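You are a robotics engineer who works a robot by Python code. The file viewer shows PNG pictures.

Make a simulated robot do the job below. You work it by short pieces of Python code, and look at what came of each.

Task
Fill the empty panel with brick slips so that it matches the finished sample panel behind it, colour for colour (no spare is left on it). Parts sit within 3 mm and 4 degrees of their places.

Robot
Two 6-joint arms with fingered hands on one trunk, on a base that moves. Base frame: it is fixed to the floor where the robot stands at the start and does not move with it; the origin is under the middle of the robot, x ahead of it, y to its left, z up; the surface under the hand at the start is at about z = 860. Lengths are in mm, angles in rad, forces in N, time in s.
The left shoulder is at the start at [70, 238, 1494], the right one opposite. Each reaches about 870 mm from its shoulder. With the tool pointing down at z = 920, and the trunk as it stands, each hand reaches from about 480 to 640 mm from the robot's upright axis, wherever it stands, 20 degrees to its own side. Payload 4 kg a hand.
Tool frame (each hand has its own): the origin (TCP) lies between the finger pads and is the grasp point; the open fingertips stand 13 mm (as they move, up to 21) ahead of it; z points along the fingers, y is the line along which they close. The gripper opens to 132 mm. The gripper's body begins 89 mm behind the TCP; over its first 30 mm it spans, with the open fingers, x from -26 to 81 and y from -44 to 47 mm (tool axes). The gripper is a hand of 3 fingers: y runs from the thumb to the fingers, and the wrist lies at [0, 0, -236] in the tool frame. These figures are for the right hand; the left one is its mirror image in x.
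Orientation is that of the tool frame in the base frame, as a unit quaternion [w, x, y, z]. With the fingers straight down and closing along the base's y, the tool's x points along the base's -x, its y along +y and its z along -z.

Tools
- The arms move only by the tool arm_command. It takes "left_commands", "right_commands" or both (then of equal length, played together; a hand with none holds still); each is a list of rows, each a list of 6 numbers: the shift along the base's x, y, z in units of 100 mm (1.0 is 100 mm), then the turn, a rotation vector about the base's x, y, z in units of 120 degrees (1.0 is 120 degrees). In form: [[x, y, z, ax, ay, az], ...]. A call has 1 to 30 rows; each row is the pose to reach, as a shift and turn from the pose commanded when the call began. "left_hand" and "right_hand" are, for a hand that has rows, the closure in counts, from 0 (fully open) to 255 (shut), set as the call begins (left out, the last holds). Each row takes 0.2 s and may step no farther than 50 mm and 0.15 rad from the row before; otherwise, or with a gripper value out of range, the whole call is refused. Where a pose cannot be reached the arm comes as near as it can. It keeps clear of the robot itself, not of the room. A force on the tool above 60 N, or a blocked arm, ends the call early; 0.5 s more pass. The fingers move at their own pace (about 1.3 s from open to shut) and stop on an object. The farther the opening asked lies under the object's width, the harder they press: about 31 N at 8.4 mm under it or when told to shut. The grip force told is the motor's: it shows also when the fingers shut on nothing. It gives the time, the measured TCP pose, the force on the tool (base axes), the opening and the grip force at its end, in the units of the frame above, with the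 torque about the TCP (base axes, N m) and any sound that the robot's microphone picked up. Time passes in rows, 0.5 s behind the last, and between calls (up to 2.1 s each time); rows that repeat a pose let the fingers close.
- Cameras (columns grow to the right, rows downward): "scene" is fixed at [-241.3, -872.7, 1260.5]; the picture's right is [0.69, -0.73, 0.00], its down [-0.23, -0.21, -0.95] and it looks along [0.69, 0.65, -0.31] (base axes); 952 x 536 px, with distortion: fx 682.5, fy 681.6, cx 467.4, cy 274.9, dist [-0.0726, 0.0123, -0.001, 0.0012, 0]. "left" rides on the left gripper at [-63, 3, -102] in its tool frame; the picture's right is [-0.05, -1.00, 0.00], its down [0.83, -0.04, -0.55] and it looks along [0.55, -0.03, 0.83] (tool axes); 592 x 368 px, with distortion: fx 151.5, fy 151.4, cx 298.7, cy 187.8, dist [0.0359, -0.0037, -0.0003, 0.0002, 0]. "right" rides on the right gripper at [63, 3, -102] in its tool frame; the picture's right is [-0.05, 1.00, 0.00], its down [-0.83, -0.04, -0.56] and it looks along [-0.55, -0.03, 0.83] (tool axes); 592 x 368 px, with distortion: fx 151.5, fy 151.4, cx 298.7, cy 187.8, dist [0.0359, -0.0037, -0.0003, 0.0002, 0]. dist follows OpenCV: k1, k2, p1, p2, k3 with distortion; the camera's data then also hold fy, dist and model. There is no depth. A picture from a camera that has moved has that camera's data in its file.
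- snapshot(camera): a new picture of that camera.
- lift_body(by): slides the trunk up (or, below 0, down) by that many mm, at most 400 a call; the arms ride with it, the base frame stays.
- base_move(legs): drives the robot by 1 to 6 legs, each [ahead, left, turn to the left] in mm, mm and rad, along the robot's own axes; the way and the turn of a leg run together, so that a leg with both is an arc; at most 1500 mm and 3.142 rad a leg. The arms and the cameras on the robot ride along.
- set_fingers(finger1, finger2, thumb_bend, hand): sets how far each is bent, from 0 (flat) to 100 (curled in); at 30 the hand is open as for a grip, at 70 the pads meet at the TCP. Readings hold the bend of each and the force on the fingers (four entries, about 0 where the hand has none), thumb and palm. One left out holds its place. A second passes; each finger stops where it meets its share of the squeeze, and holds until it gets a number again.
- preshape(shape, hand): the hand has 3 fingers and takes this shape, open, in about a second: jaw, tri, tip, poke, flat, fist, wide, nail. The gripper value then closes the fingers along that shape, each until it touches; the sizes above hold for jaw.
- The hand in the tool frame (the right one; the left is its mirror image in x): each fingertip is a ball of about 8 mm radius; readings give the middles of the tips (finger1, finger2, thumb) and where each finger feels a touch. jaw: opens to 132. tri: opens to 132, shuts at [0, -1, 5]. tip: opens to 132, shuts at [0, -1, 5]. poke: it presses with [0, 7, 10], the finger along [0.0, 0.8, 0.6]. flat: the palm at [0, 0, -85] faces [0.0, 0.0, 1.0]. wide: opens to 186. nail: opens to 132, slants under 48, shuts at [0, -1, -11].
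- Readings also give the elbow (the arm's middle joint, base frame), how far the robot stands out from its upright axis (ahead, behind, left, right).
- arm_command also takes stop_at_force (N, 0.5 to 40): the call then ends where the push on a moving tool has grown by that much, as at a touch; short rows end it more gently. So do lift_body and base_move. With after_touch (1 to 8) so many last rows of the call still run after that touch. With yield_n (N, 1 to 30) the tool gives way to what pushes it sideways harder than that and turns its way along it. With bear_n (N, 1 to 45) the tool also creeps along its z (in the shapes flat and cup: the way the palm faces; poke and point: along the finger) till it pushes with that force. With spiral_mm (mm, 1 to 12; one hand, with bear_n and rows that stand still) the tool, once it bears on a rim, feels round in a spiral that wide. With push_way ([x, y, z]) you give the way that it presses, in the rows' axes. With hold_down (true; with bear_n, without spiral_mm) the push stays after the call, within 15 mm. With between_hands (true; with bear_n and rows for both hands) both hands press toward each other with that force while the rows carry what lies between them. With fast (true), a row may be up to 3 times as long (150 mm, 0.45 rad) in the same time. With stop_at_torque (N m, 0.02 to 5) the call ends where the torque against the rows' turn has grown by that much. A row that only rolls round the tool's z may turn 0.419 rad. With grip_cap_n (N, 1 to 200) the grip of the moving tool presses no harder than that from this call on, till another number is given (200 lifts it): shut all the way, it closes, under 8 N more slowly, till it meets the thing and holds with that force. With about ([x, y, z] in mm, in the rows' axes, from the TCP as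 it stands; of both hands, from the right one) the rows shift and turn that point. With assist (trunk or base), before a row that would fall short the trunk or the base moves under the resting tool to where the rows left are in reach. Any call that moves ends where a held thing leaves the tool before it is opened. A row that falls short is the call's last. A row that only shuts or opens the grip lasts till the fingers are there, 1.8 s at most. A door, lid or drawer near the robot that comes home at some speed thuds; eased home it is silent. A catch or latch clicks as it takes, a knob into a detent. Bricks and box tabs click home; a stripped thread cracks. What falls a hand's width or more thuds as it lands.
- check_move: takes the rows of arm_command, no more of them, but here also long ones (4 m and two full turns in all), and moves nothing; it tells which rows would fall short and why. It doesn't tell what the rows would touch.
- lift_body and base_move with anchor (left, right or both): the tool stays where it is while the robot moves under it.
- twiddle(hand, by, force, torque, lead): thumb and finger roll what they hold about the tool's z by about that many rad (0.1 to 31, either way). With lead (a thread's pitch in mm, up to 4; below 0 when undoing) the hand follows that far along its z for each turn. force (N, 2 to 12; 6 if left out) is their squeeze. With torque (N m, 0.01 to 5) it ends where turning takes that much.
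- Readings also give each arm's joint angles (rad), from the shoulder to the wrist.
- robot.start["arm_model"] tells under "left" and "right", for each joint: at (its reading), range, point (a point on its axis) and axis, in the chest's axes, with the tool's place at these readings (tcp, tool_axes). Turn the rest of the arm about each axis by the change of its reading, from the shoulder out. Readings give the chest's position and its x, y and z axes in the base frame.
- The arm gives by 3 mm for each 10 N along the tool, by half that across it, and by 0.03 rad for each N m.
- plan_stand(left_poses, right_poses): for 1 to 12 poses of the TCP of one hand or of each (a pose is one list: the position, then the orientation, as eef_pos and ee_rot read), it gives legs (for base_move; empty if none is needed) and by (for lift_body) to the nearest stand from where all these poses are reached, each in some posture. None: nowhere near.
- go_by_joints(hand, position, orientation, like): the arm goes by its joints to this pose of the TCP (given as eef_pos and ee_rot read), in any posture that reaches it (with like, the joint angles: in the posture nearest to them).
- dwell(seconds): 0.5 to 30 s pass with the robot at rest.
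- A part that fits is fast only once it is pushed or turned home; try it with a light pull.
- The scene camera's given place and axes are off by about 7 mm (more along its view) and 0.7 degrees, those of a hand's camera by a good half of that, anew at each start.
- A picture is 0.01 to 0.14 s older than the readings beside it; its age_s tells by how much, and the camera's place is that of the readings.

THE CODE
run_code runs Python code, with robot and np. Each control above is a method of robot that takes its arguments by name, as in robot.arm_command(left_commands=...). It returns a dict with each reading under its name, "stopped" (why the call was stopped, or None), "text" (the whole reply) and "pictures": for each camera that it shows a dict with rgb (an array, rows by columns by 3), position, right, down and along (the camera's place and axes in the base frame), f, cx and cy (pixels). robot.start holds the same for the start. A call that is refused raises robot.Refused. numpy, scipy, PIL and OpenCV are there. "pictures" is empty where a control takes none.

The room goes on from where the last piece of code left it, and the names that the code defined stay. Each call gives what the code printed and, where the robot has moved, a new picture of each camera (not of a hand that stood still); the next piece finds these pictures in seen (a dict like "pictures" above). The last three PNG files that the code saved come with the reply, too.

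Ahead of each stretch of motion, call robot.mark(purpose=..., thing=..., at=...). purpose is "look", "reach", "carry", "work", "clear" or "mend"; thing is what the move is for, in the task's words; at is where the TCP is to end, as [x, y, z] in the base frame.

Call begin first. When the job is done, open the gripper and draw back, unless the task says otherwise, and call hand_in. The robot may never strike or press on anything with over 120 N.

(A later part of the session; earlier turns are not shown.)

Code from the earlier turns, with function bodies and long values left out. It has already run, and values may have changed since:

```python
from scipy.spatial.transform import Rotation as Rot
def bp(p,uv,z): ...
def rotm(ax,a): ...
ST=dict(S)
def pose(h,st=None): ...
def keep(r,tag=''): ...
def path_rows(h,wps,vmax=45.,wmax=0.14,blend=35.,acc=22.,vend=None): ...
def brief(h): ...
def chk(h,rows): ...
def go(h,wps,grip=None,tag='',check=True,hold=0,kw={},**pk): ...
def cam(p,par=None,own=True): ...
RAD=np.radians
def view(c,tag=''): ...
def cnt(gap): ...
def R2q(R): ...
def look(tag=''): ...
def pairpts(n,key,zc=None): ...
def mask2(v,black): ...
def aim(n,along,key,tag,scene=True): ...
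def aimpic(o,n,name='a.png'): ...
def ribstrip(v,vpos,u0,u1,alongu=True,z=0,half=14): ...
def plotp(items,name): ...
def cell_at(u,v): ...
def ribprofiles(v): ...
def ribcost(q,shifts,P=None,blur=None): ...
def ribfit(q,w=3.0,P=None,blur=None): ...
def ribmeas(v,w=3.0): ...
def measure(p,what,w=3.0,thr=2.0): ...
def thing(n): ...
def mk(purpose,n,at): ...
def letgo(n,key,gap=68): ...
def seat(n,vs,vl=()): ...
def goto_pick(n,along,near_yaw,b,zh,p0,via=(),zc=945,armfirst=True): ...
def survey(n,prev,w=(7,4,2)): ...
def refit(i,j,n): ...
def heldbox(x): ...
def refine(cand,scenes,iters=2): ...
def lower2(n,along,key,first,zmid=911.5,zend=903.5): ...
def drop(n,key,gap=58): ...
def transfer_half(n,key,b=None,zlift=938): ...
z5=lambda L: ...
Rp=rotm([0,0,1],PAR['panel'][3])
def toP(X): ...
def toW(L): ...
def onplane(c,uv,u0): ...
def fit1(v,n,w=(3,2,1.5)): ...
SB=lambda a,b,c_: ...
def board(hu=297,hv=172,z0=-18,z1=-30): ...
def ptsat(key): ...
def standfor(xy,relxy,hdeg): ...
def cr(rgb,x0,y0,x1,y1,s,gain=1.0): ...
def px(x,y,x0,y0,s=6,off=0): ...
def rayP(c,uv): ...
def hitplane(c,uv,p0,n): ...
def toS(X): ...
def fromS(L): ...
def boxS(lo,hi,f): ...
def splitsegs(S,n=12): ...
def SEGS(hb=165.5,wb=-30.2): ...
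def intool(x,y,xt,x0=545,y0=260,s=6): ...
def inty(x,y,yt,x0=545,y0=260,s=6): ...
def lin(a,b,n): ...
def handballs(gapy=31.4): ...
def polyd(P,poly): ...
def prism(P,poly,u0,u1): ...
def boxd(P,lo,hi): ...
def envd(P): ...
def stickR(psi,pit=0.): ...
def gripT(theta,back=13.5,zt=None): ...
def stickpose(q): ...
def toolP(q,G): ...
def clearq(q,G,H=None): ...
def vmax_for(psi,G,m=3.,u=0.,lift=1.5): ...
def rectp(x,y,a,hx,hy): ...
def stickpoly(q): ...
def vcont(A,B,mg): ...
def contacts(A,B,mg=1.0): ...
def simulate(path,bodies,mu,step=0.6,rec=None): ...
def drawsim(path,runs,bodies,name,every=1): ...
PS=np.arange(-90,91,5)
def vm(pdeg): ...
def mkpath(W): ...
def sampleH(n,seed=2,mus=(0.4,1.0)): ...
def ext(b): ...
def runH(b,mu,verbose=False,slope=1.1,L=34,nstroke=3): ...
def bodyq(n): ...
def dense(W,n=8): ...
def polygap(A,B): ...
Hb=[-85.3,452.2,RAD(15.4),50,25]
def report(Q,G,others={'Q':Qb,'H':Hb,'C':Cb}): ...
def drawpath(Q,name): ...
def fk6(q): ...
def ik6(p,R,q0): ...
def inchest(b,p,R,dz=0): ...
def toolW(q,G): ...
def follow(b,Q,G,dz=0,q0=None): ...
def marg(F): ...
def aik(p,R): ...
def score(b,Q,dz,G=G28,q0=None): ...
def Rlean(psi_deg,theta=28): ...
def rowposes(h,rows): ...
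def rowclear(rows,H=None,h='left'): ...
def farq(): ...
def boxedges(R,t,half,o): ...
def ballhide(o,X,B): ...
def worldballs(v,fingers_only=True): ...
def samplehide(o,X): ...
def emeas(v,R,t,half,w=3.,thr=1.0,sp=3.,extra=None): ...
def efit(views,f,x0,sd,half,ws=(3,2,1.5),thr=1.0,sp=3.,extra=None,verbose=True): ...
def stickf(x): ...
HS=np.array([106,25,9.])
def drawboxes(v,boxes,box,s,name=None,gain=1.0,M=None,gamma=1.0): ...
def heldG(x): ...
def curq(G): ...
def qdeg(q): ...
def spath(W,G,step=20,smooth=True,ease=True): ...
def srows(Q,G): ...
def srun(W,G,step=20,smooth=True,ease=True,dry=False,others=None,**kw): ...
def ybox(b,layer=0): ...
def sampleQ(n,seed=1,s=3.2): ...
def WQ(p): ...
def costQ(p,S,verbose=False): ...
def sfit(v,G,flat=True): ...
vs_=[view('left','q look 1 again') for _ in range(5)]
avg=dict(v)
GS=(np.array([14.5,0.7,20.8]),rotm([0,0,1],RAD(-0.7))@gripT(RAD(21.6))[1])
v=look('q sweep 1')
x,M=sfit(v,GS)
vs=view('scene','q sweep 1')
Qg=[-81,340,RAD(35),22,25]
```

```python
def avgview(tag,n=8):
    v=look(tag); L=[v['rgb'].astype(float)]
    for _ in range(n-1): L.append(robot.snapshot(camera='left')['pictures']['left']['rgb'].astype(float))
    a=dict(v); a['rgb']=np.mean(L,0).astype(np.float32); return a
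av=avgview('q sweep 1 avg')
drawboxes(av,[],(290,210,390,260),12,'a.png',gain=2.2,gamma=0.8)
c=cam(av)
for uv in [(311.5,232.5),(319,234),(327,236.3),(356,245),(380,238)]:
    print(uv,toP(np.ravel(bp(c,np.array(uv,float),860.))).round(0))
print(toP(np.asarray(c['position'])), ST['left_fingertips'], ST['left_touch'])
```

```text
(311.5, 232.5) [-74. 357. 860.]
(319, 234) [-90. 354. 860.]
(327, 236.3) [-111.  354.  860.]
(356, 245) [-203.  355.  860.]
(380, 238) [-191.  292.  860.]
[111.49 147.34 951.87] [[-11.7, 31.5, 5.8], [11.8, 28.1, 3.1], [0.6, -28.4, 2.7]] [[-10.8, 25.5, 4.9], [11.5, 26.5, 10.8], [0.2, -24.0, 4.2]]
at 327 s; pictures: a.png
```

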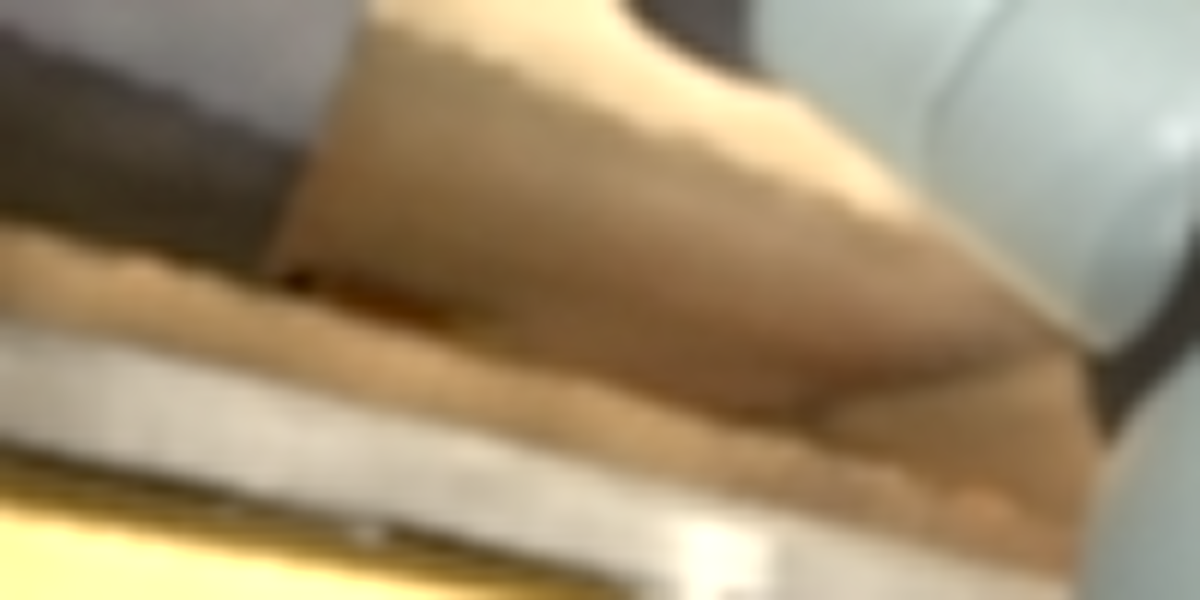

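```python
xs=x.copy(); qS=np.array([xs[0],xs[1],RAD(xs[2]),0.])
Gl=gripT(RAD(40),back=10,zt=24.5); pl,Rl_=toolW(qS,Gl)
rows=path_rows('left',[(pl,Rl_)],wmax=0.11); print(len(rows),rowclear(rows,handballs(38)),chk('left',rows))
robot.mark(purpose='mend',thing='spare long black slip, to rake with',at=[int(a) for a in pl])
r=keep(robot.arm_command(left_commands=[[0,0,0,0,0,0]],left_hand=cnt(60))); brief('left')
go('left',[(pl,Rl_)],wmax=0.11,kw={'stop_at_force':6})
av=avgview('deep look 1')
Qg=[-98,381,RAD(0),22,25]
drawboxes(av,[],(250,170,400,240),9,'a.png',gain=2.2,gamma=0.8)
drawboxes(av,[ybox(Qg),ybox(Hb)],(250,170,400,240),9,'b.png',gain=2.2,gamma=0.8);
```

```text
5 {'sample': 5.4, 'foot': 84.1, 'panel': 18.4, 'wall': 272.1, 'table': 5.0} every row is in reach
left t=329.4 pos [ 492.8 -458.2  884.7] yaw -150.19 tilt [ 10.62 -19.26] F [0.0, 0.2, -0.2] T [-0.01, 0.0, -0.01] gap 59.3 grip 0.0 base [-114.3, -269.4, -0.959] stopped None
left t=331.6 pos [ 484.7 -459.7  880.7] yaw -150.48 tilt [ 19.15 -34.59] F [0.0, -0.4, 2.3] T [-0.12, -0.02, -0.06] gap 60.0 grip 0.1 base [-114.3, -269.5, -0.959] stopped None
at 332 s; pictures: scene, left, a.png, b.png
```

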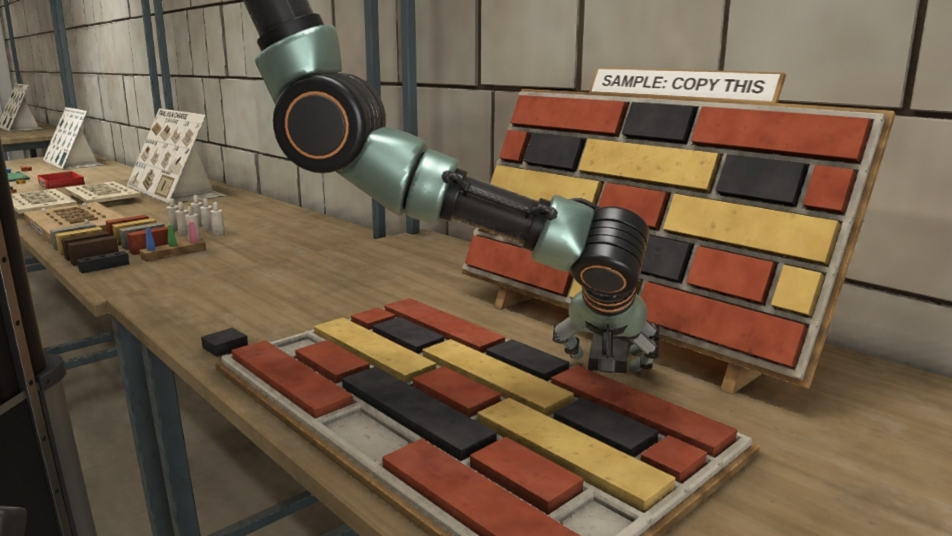

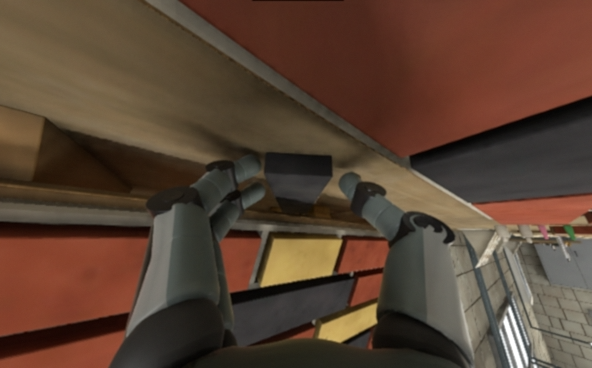

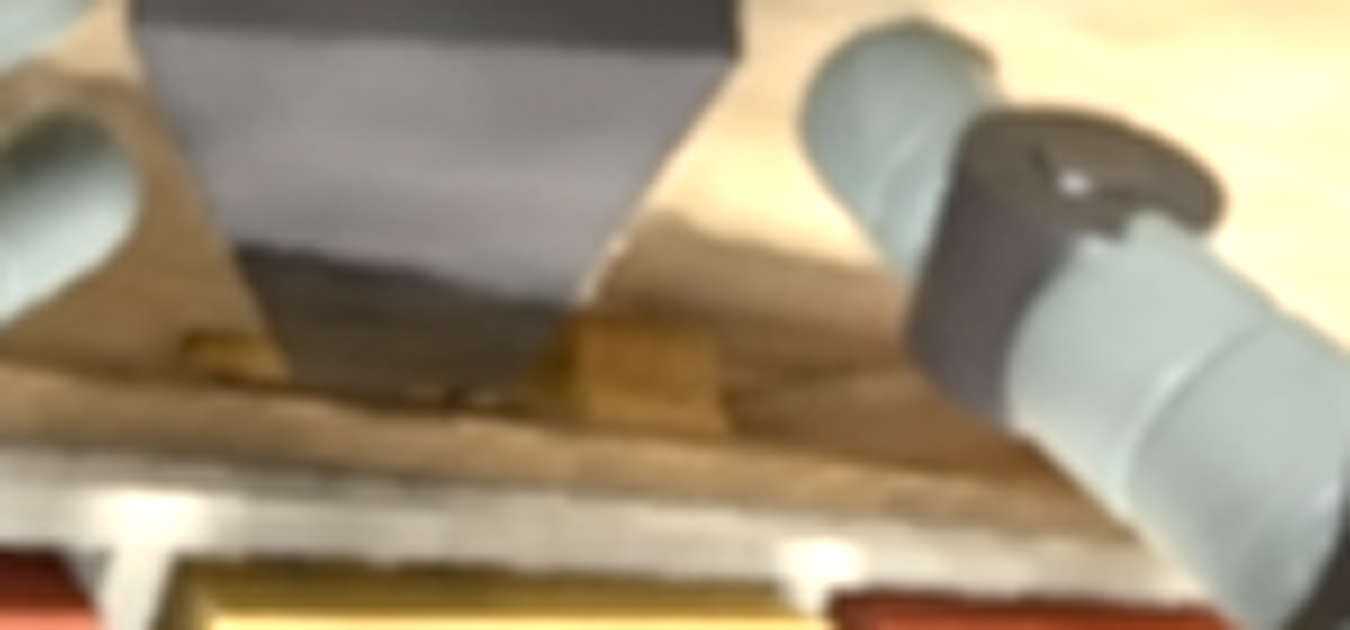

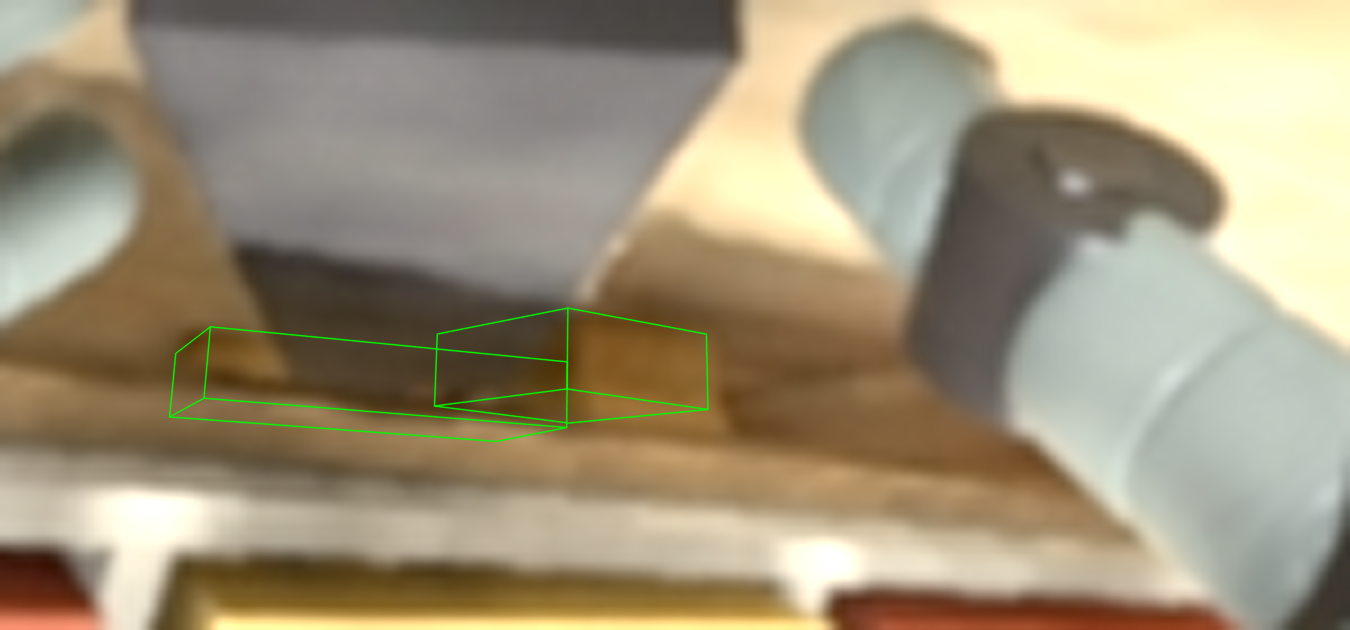

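```python
def boxhide(boxes):
    def f(o,X):
        hid=np.zeros(len(X),bool)
        for R,t,half in boxes:
            ol=(o-t)@R; d=(X-t)@R-ol; d=np.where(np.abs(d)<1e-9,1e-9,d); h=np.asarray(half)+1.5
            t1=(-h-ol)/d; t2=(h-ol)/d; lo=np.minimum(t1,t2).max(1); hi=np.maximum(t1,t2).min(1); hid|=(lo<hi)&(lo<1)&(hi>0)
        return hid
    return f
def flatf(hz=9.,z0=859.9): return lambda x:(Rp@rotm([0,0,1],RAD(x[2])),toW(np.array([x[0],x[1],z0+hz])))
x,M=efit([av],stickf,[xs[0],xs[1],xs[2],859.6,0,0],[2,2,2,1.0,0.2,0.4],HS,ws=(3,2,1.5)); xs=x.copy()
sb=(*stickf(xs),HS)
for hx,hy in ((22,25),(25,22)):
    xq,M=efit([av],flatf(18.),[-101,383,8],[6,8,10],np.array([hx,hy,18.]),ws=(2,1.5,1.5),thr=0.8,sp=1.5,extra=boxhide([sb]))
    drawboxes(av,[(*flatf(18.)(xq),np.array([hx,hy,18.])),sb],(290,190,350,230),12,'a.png' if hx==22 else 'b.png',gain=2.2,gamma=0.8,M=M[0])
c=cam(av)
for nm,xy in [('Q FR',(580,318)),('Q FL',(718,331)),('H FR',(197,336)),('foot',(760,378))]:
    print(nm,toP(np.ravel(bp(c,px(*xy,250,170,9),859.9))).round(0))
ACT=[(91.5,241,1.2),(89.5,240,0),(63.8,202,-0.6),(74,200,0),(80,228,0),(75,239,0.8),(65,239,0.3),(59,228,-4),(62,226,-12.5),(66,222,-20.3),(62.2,211.2,-33.5)]
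for mu in (0.1,0.2,0.3,0.4,0.5,0.7):
    for cf in (0.55,1.0):
        for dv in (0,4):
            b=[[28.4,429.5+dv,RAD(47.6),22,25,1.45,33.3*cf],[-85.3,452.2+dv,RAD(15.4),50,25,3.3,55.9*cf]]
            tr,j=simulate(mkpath(ACT),b,mu,step=0.8); print(mu,cf,dv,tr[1,0,:2].round(),tr[-1,0,:2].round(),np.degrees(tr[[1,-1],0,2]).round(),'half',(tr[-1,1,:2]-b[1][:2]).round(1))
```

```text
fit n [78] res 0.34 x [ 62.31 213.07 -34.22 859.13  -1.18   0.16] sd [0.28 0.34 0.16 0.2  0.26 0.26]
fit n [20] res 0.28 x [-113.15  391.18    3.32] sd [1.77 1.47 1.34]
fit n [15] res 0.15 x [-111.38  389.5    12.42] sd [2.02 1.4  7.61]
Q FR [-86. 363. 860.]
Q FL [-119.  351.  860.]
H FR [-35. 458. 860.]
foot [-183.  395.  860.]
0.1 0.55 0 [ 10. 428.] [-74. 410.] [ 13. -40.] half [-45.    9.8]
0.1 0.55 4 [ 10. 432.] [-50. 429.] [ 13. -46.] half [-27.9   7.4]
0.1 1.0 0 [ 11. 428.] [-94. 397.] [ 43. -10.] half [-3.1  6. ]
0.1 1.0 4 [ 15. 432.] [-90. 403.] [ 44. -16.] half [-3.8  7.2]
0.2 0.55 0 [ 13. 426.] [-94. 362.] [ 5. 24.] half [-31.    1.5]
0.2 0.55 4 [ 13. 430.] [-58. 422.] [  5. -45.] half [-28.9   7.2]
0.2 1.0 0 [  7. 425.] [-95. 392.] [36. -8.] half [-1.   1.9]
0.2 1.0 4 [ 12. 430.] [-90. 400.] [ 39. -18.] half [-2.7  4.9]
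0.3 0.55 0 [ 15. 425.] [-89. 355.] [ 0. 33.] half [0. 0.]
0.3 0.55 4 [ 15. 429.] [-95. 362.] [ 0. 19.] half [0. 0.]
0.3 1.0 0 [  5. 422.] [-97. 368.] [29. 13.] half [-0.4  0.6]
0.3 1.0 4 [  7. 427.] [-96. 389.] [31. -8.] half [-0.5  0.8]
0.4 0.55 0 [ 15. 425.] [-85. 348.] [-1. 33.] half [0. 0.]
0.4 0.55 4 [ 15. 429.] [-87. 351.] [-1. 33.] half [0. 0.]
0.4 1.0 0 [  6. 420.] [-86. 350.] [25. 33.] half [0. 0.]
0.4 1.0 4 [  6. 424.] [-95. 361.] [25. 17.] half [0. 0.]
0.5 0.55 0 [ 15. 424.] [-83. 345.] [-2. 33.] half [0. 0.]
0.5 0.55 4 [ 15. 428.] [-85. 348.] [-2. 33.] half [0. 0.]
0.5 1.0 0 [  7. 419.] [-83. 346.] [22. 33.] half [0. 0.]
0.5 1.0 4 [  7. 423.] [-85. 349.] [22. 33.] half [0. 0.]
0.7 0.55 0 [ 15. 424.] [-80. 342.] [-4. 33.] half [0. 0.]
0.7 0.55 4 [ 15. 428.] [-83. 345.] [-3. 33.] half [0. 0.]
0.7 1.0 0 [  9. 416.] [-80. 341.] [16. 33.] half [0. 0.]
0.7 1.0 4 [  9. 420.] [-82. 344.] [16. 33.] half [0. 0.]
at 332 s; pictures: a.png, b.png
```

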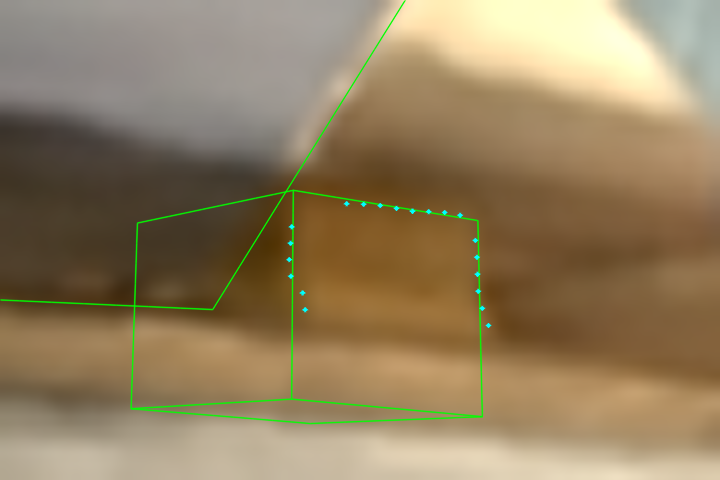

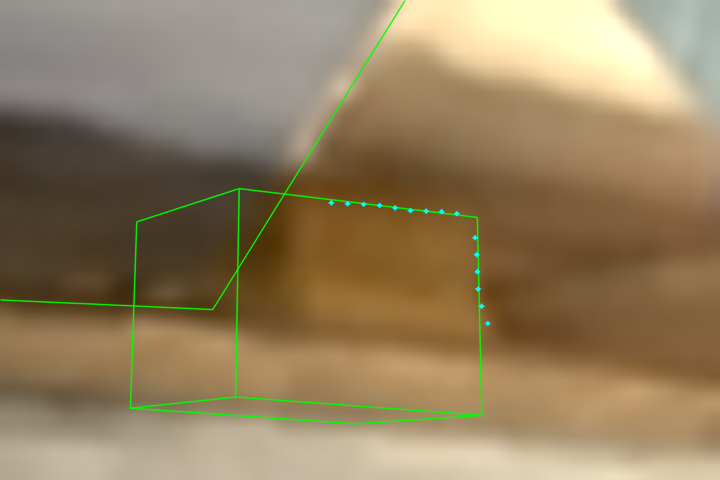

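```python
G16=(np.array([15.5,0.5,18.5]),gripT(RAD(16))[1]); VM=np.array([vmax_for(RAD(p),G16) for p in PS]); print([(p,round(vm(p))) for p in (-60,-45,-30,-20,-10,0,5,10,20,30,45,60,75)])
def sampleQ2(n,seed=1):
    rng=np.random.default_rng(seed); S=[]
    for i in range(n):
        cf=rng.uniform(0.55,1.0)
        q=[-101+rng.normal(0,3),381+rng.normal(0,4),RAD(rng.normal(0,6)),22,25,1.45,33.3*cf]
        h=[-86+rng.normal(0,1.5),454+rng.normal(0,2),RAD(15.4+rng.normal(0,1.5)),50,25,3.3,55.9*cf]
        S.append(([q,h],rng.uniform(0.12,0.5)))
    return S
WS=[(-160,194,0),(-150,194,2),(-140,196,10),(-132,203,17),(-132,213,23),(-125,218,28),(-115,214,35),(-108,210,42)]
S=sampleQ2(30); runs=[]; out=[]
for b,mu in S:
    tr,jam=simulate(mkpath(WS),b,mu,step=1.0); runs.append(tr); e=tr[-1,0]; q=mkpath(WS)[-1]
    out.append((mu*100,(e[0]-q[0])*np.sin(q[2])+(e[1]-q[1])*np.cos(q[2]),np.hypot(*(tr[-1,1,:2]-b[1][:2])),e[0],e[1]))
print(np.array(out).T.round(0)); drawsim(mkpath(WS),runs,S[0][0],'a.png')
Qb=[-101,381,0,24,28]
WM=[(62,200,-45,0.5),(40,196,-56,2),(-12,192,-50,2),(-65,184,-31,1),(-125,182,-10,0.5),(-160,194,0,0.5)]
report(dense([(62,213,-34,0)]+WM,3),G16,{'Q':Qb,'H':Hb}); drawpath(dense([(62,213,-34,0)]+WM,3)[::10],'b.png')
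```

```text
[(-60, 198), (-45, 203), (-30, 211), (-20, 219), (-10, 227), (0, 236), (5, 240), (10, 237), (20, 228), (30, 220), (45, 209), (60, 201), (75, 196)]
[[ 28.  29.  49.  36.  36.  18.  44.  44.  46.  37.  26.  16.  43.  22.  34.  23.  35.  31.  23.  36.  41.  49.  50.  13.  42.  15.  38.  22.  48.  16.]
 [192. 188. 185. 188. 190. 187. 191. 184. 188. 188. 183. 190. 182. 185. 188. 176. 186. 190. 186. 182. 185. 188. 187. 182. 177. 196. 185. 187. 188. 178.]
 [  0.   0.   0.   0.   0.   0.   0.   0.   0.   0.   0.   0.   0.   0.   0.   0.   0.   0.   0.   0.   0.   0.   0.   0.   0.   0.   0.   0.   0.   0.]
 [ 55.  53.  51.  53.  54.  52.  55.  50.  52.  53.  49.  54.  48.  51.  53.  45.  51.  54.  51.  49.  51.  52.  52.  49.  46.  58.  51.  52.  53.  46.]
 [321. 318. 316. 318. 320. 318. 321. 315. 318. 318. 314. 320. 313. 316. 319. 310. 317. 320. 317. 314. 316. 318. 318. 314. 310. 324. 316. 317. 318. 311.]]
   h_sample (-0.8, [62.0, 213.0, -34.0, 0.0])
   h_panel (1.9, [12.0, 194.0, -54.0, 2.0])
   s_sample (16.2, [-18.0, 191.0, -49.0, 2.0])
   s_foot (-5.8, [-40.0, 187.0, -41.0, 2.0])
   s_panel (4.6, [-50.0, 186.0, -37.0, 1.0])
   Q (np.float64(-9.4), [62.0, 205.0, -40.0, 0.0])
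   H (np.float64(12.0), [-160.0, 194.0, 0.0, 0.0])
at 332 s; pictures: a.png, b.png
```

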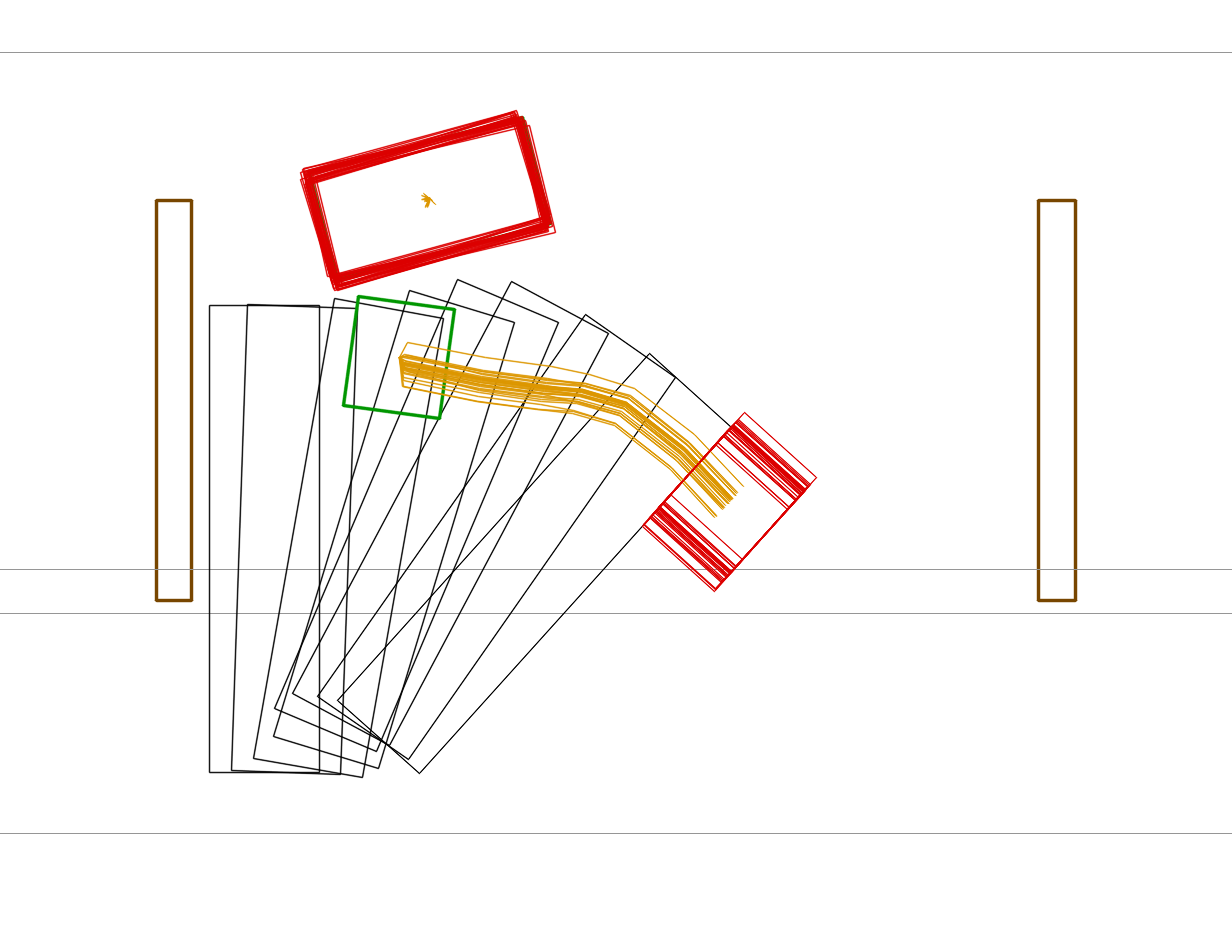

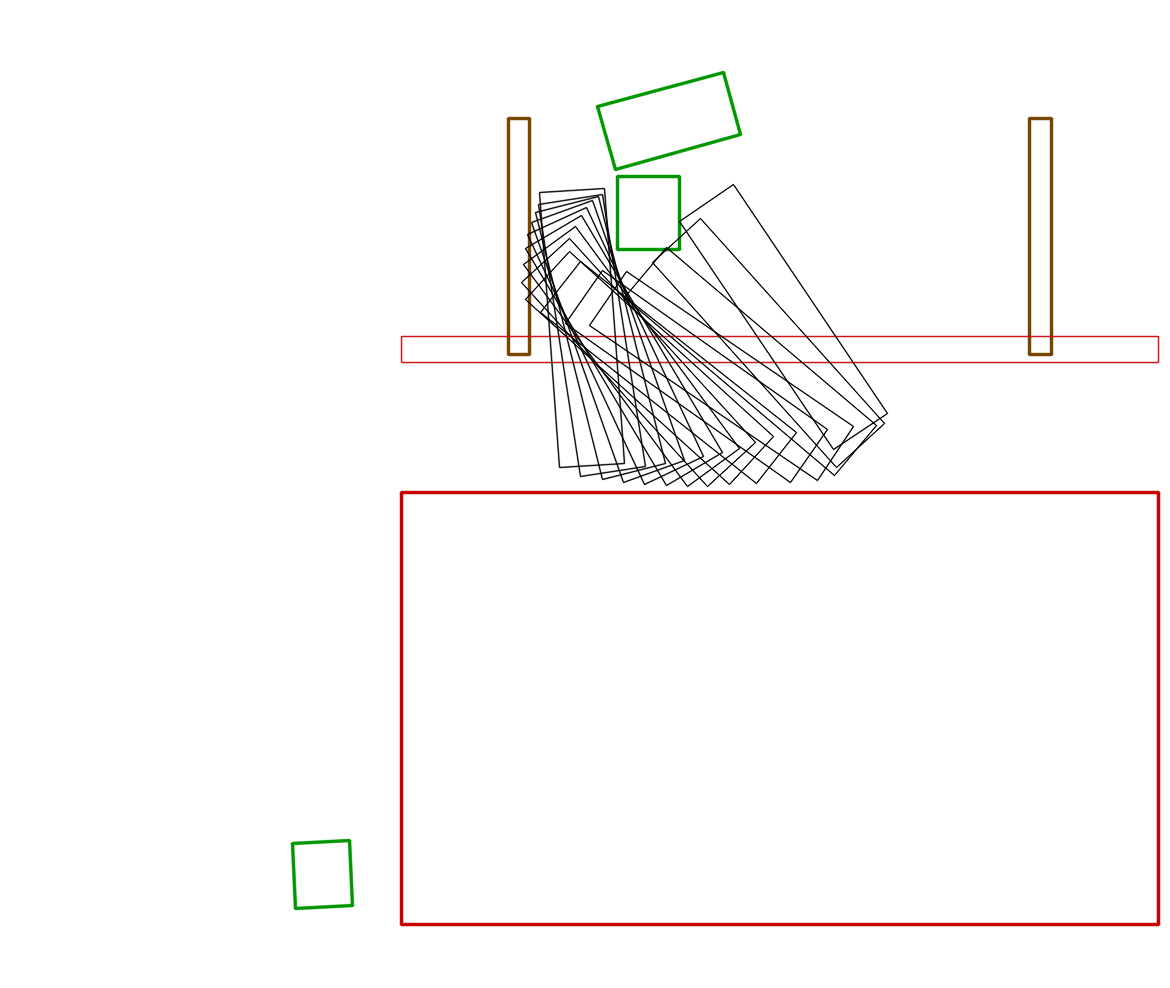

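```python
qS=np.array([62.2,211.5,RAD(-33.7),0.])
for th in (17,19,21):
    Gt=gripT(RAD(th),back=14.5,zt=10.0+12*np.sin(RAD(th))+5*np.cos(RAD(th)))
    print(th,Gt[0].round(1),round(clearq(qS,Gt,handballs(36))['h_sample'],1),round(clearq(qS,Gt)['h_sample'],1))
G19=gripT(RAD(19),back=14.5,zt=18.9); VM=np.array([vmax_for(RAD(p),G19) for p in PS]); print([(p,round(vm(p))) for p in (-60,-45,-30,-20,-10,0,5,10,20,30,45,60,75)])
WM=[(80,192,-34,3),(84,186,-46,13),(55,186,-54,16),(5,186,-51,14),(-62,184,-30,6),(-122,182,-11,2),(-160,194,0,0.5)]
report(dense([(62,211.5,-33.7,0)]+WM,3)[3:],G19,{'Q':[-101,381,0,23,27],'H':Hb}); drawpath(dense([(62,213,-34,0)]+WM,3)[::10],'b.png')
```

```text
17 [14.5  0.  18.3] 1.0 2.0
19 [14.5  0.  18.6] 2.3 3.3
21 [14.5  0.  19. ] 3.6 4.6
[(-60, 199), (-45, 205), (-30, 214), (-20, 222), (-10, 230), (0, 238), (5, 243), (10, 240), (20, 231), (30, 223), (45, 212), (60, 203), (75, 198)]
   h_sample (10.6, [69.0, 204.0, -34.0, 1.0])
   h_panel (5.9, [3.0, 186.0, -51.0, 14.0])
   s_sample (11.1, [70.0, 186.0, -52.0, 15.0])
   s_foot (1.4, [-34.0, 185.0, -41.0, 10.0])
   s_panel (1.3, [-9.0, 186.0, -49.0, 13.0])
   Q (np.float64(4.7), [-99.0, 182.0, -18.0, 3.0])
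   H (np.float64(12.0), [-160.0, 194.0, -0.0, 1.0])
at 332 s; pictures: b.png
```

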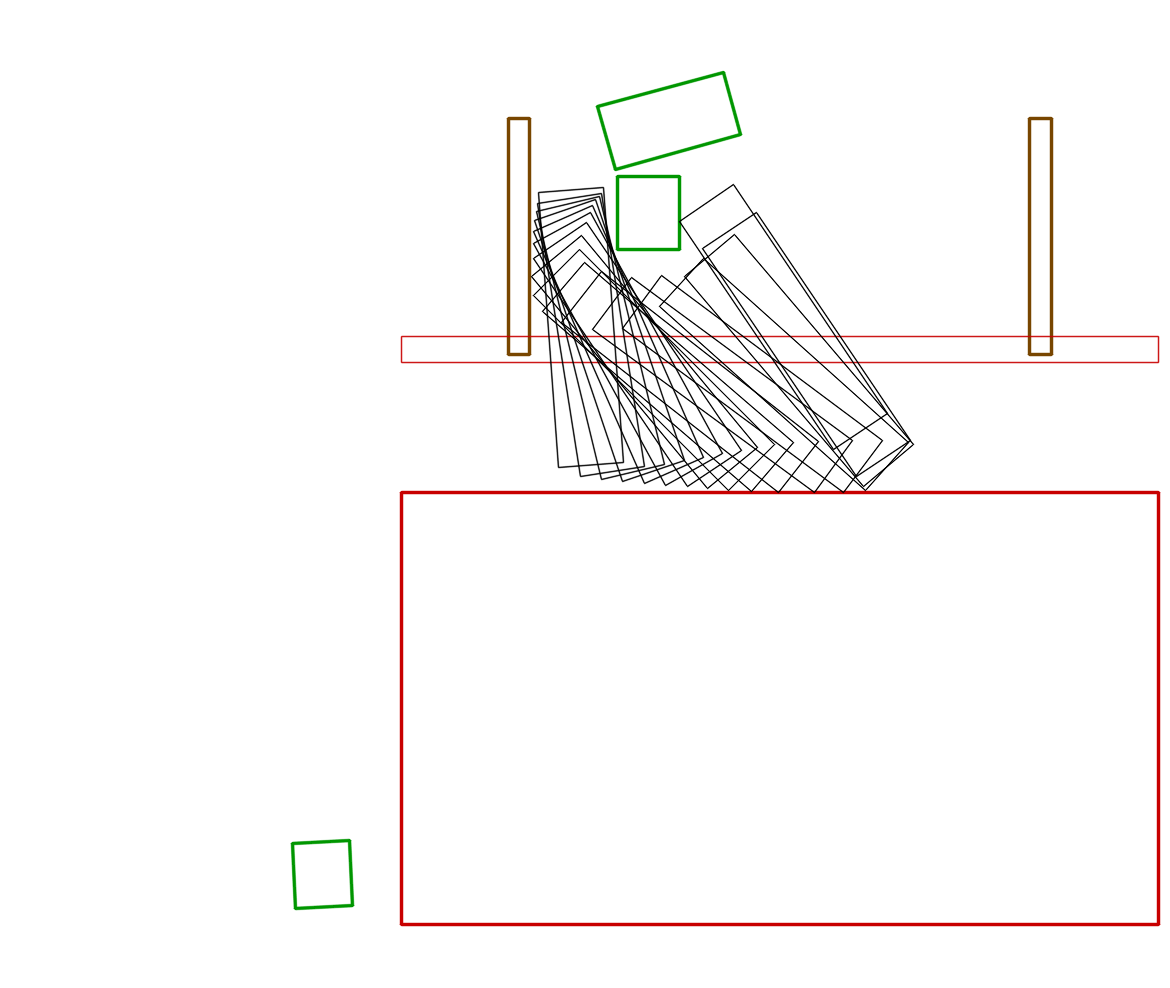

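```python
pg,Rg=toolW(qS,G19); pg[2]+=0.8
go('left',[(pg,Rg)],wmax=0.11,grip=cnt(57),kw={'stop_at_force':5})
v=look('regrip 2'); x,M=efit([v],stickf,[62.2,211.5,-33.7,859.6,0,0],[3,3,2,1.5,0.3,0.4],HS)
Gm=heldG(x); tips=[(Gm[0]+Gm[1]@np.array(t)).round(1) for t in ST['left_fingertips']]; print(tips,ST['left_finger forces'])
ad=Rp@stickR(qS[2]); d=ad@np.array([np.clip(5.2-tips[0][0],-2,0.5),-(Gm[0][1]-0.6),np.clip(10.0-tips[0][2],-2.5,0)]); print(d)
if abs(tips[0][0]-5)<3.5 and tips[0][2]<13.5:
    r=keep(robot.arm_command(left_commands=[[*(d/100),0,0,0]]*3,left_hand=cnt(33))); brief('left')
    print(ST['left_finger forces'],ST['left_fingertips'],r.get('left_touch'))
    v=look('held 2'); x,M=efit([v],stickf,x,[2,2,2,1.0,0.2,0.5],HS)
    Gm=heldG(x); print(Gm[0],np.degrees(Rot.from_matrix(Gm[1]@G19[1].T).as_rotvec()),[(Gm[0]+Gm[1]@np.array(t)).round(1) for t in ST['left_fingertips']])
drawboxes(v,[(*stickf(x),HS)],(200,100,400,260),5,'a.png',M=M[0]);
```

```text
left t=333.2 pos [ 491.5 -456.8  879.3] yaw -151.18 tilt [  9.33 -16.39] F [-0.4, -0.1, 1.4] T [-0.06, -0.04, -0.04] gap 56.4 grip 0.0 base [-114.3, -269.4, -0.959] stopped None
fit n [86] res 0.29 x [ 61.83 211.75 -33.45 858.23  -1.05   0.08] sd [0.21 0.25 0.12 0.28 0.27 0.3 ]
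[array([  5.2, -35.7,  11.7]), array([ 28.2, -36.6,  19. ]), array([15.9, 38.8, 15.3])] [2.5, 0.1, 0.0, 0.1, 0.0, 0.0]
[ 0.16 -0.3  -1.7 ]
left t=334.2 pos [ 493.9 -458.9  879.7] yaw -151.13 tilt [  9.05 -16.69] F [0.6, -1.0, 2.4] T [-0.19, -0.04, 0.03] gap 45.2 grip 31.2 base [-114.3, -269.5, -0.959] stopped None
[17.8, 16.0, 0.0, 0.1, 28.8, 0.1] [[-12.3, 31.0, 5.8], [11.6, 31.4, 4.9], [0.0, -28.4, 3.4]] [[-12.8, 27.5, 6.9], [10.4, 26.5, 4.6], [-0.1, -24.0, 2.5]]
fit n [78] res 0.24 x [ 63.19 214.24 -33.84 857.04  -1.38   0.12] sd [0.28 0.23 0.14 0.33 0.24 0.32]
[14.81  0.61 20.34] [-0.29  1.33 -0.31] [array([  4.7, -30.4,  11.2]), array([ 27.2, -30.9,  19.4]), array([16., 29., 17.])]
at 334 s; pictures: scene, left, a.png
```

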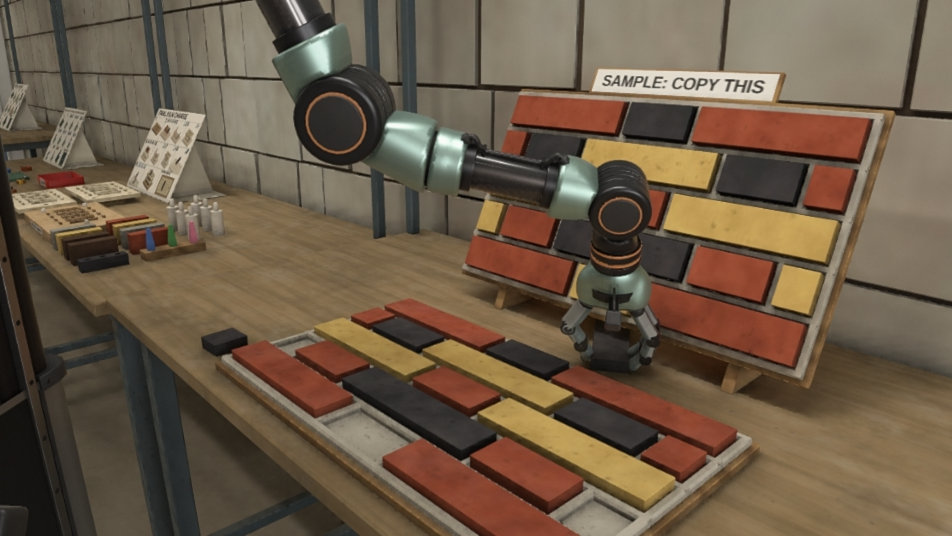

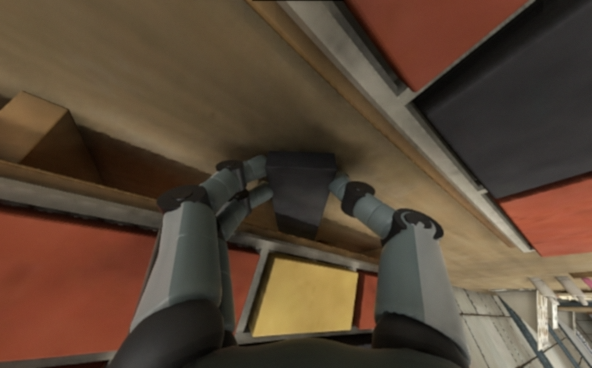

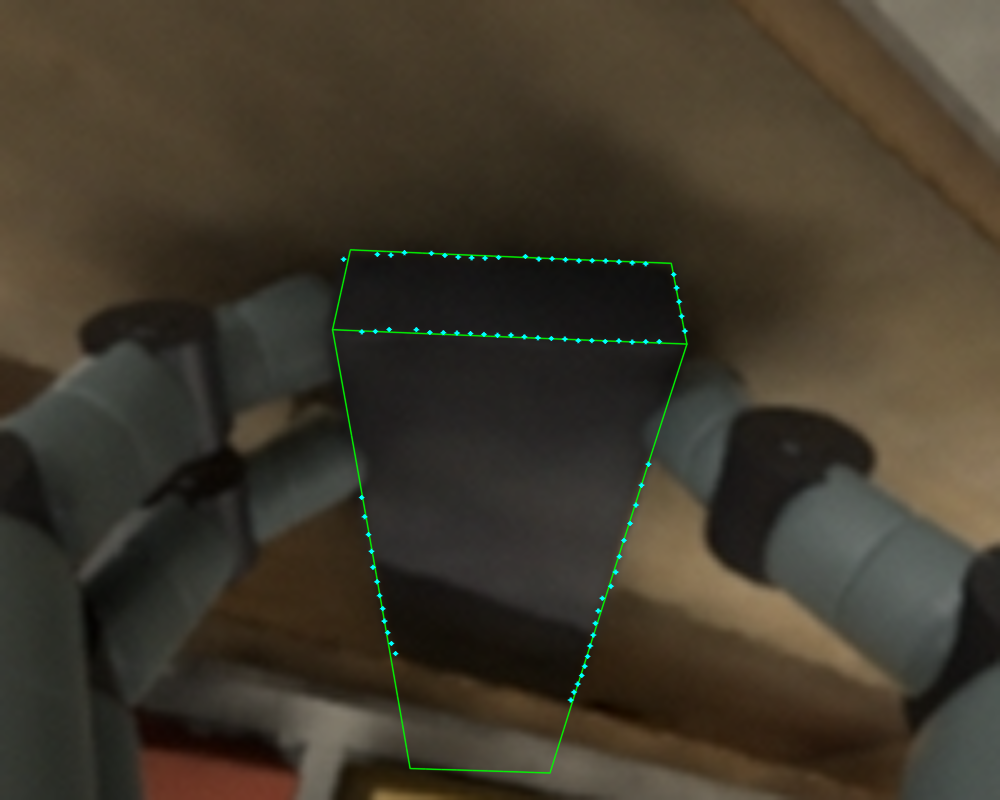

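```python
GS=(np.array([15.2,0.6,pose('left')[0][2]-859.9+0.3]),rotm([0,0,1],RAD(-0.2))@gripT(RAD(19))[1]); print(GS[0],qdeg(curq(GS)[0]),curq(GS)[1])
WM=[(80,193,-34,4),(84,187,-46,16),(57,187,-55,21),(12,186,-51,20),(-28,185,-41,16),(-62,183,-29.5,10),(-122,181,-11,3),(-160,192,0,1)]
oth={'Q':[-101,381,0,23,27],'H':Hb}
report(dense([qdeg(curq(GS)[0])]+WM,3)[3:],GS,oth)
srun(WM[:4],GS,step=13,stop_at_force=7)
v=look('round 1'); x,M=sfit(v,GS,flat=False)
drawboxes(v,[(*stickf(x),HS),ybox([-100,379,0,22,25])],(200,170,400,280),6,'a.png',gain=1.5,gamma=0.7)
vs=view('scene','round 1'); drawboxes(vs,[(*stickf(x),HS),ybox([-100,379,0,22,25])],(480,270,680,390),6,'b.png',gain=1.5,gamma=0.7);
```

```text
[15.2   0.6  18.13] [63.7, 213.6, -33.7, -0.3] -0.05586188551864551
   h_sample (8.6, [70.0, 206.0, -34.0, 1.0])
   h_panel (9.6, [67.0, 187.0, -54.0, 20.0])
   s_sample (9.0, [-1.0, 186.0, -49.0, 19.0])
   s_foot (4.4, [-49.0, 184.0, -34.0, 12.0])
   s_panel (3.7, [-45.0, 184.0, -35.0, 13.0])
   Q (np.float64(3.9), [-84.0, 182.0, -23.0, 7.0])
   H (np.float64(13.5), [-160.0, 192.0, -0.0, 1.0])
t 339.9 stick [9.6, 184.4, -51.0, 19.5] pitch 5.55 F [-0.2 -0.8 -2.7] T [ 0.01 -0.01 -0.02] fingers [14.3, 15.7, 0.1, 0.0, 29.8, 0.0] None
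fit n [101] res 0.2 x [ 11.37 183.83 -51.46 879.02   5.12   0.88] sd [0.2  0.15 0.09 0.27 0.14 0.32]
 in hand [15.6  0.9 18.5] turn [-0.32  0.25 -0.34] tips [[5.5, -30.0, 9.3], [27.8, -30.6, 17.8], [17.3, 30.5, 15.7]]
at 340 s; pictures: scene, left, a.png, b.png
```

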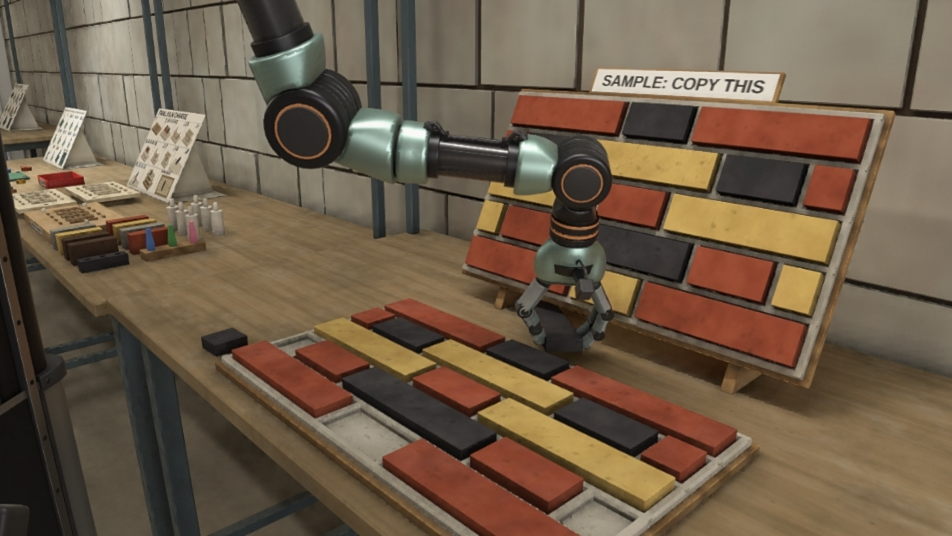

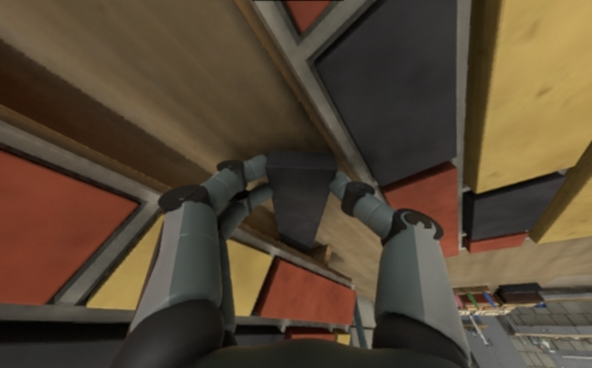

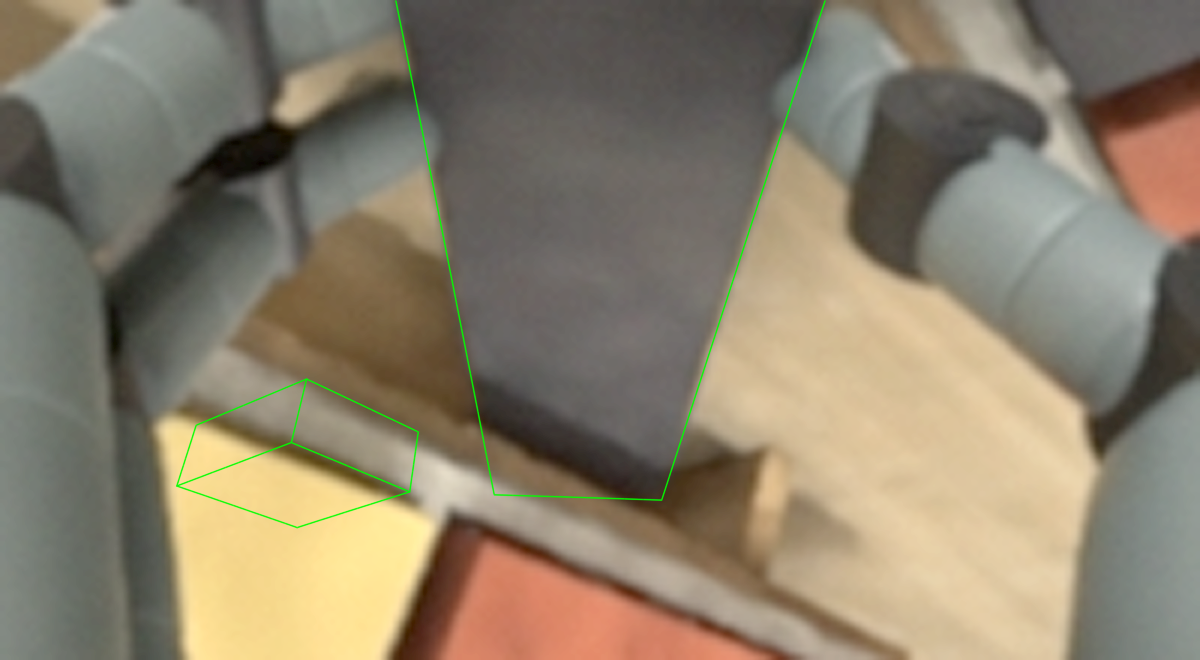

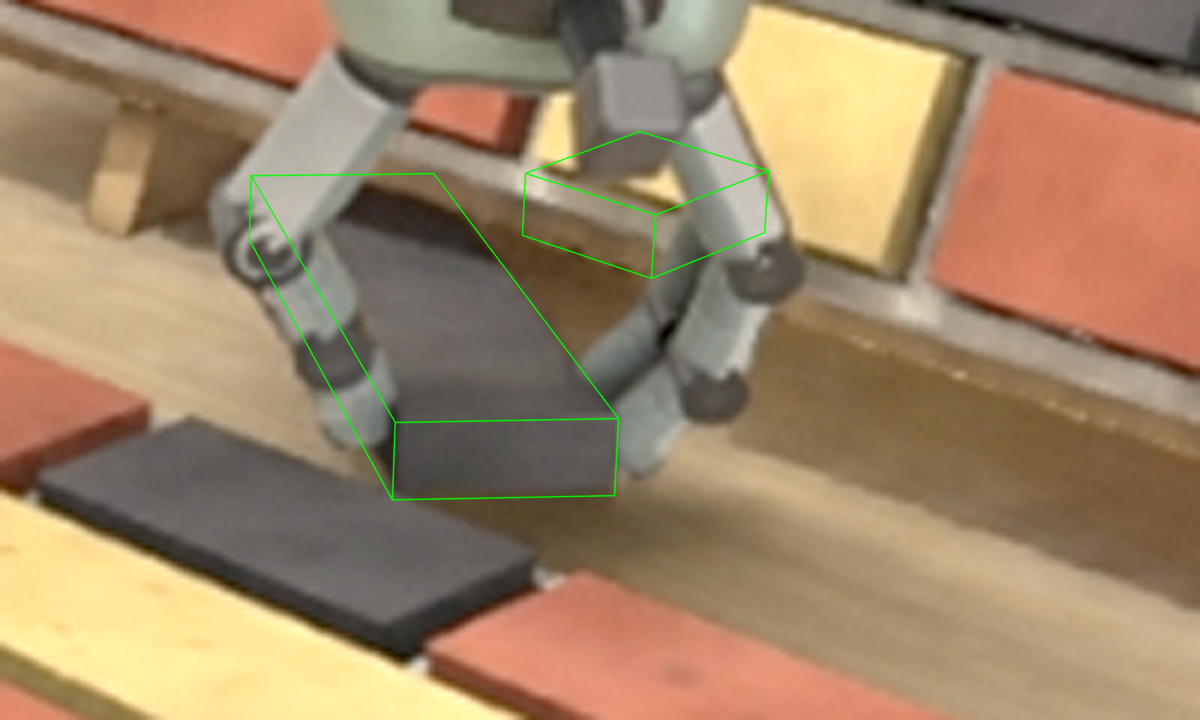

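```python
srun(WM[4:],GS,step=12,stop_at_force=5)
av=avgview('left of Q',4); x,M=sfit(av,GS)
drawboxes(av,[],(220,200,360,260),9,'a.png',gain=2.0,gamma=0.8)
drawboxes(av,[(*stickf(x),HS),ybox([-100,379,0,22,25])],(220,200,360,260),9,'b.png',gain=2.0,gamma=0.8);
```

```text
t 347.6 stick [-159.6, 191.8, -0.0, -0.4] pitch 0.69 F [-1.7 -0.  -1.1] T [-0.01 -0.01  0.07] fingers [15.2, 16.3, 0.0, 0.0, 30.7, 0.0] None
fit n [71] res 0.36 x [-157.78  190.69   -0.66  858.73    0.01   -0.74] sd [0.13 0.21 0.1  0.26 0.1  0.51]
 in hand [15.8  0.7 18.5] turn [ 0.81  0.59 -0.79] tips [[5.5, -30.0, 8.7], [27.8, -30.9, 17.0], [17.8, 30.3, 16.2]]
at 348 s; pictures: scene, left, a.png, b.png
```

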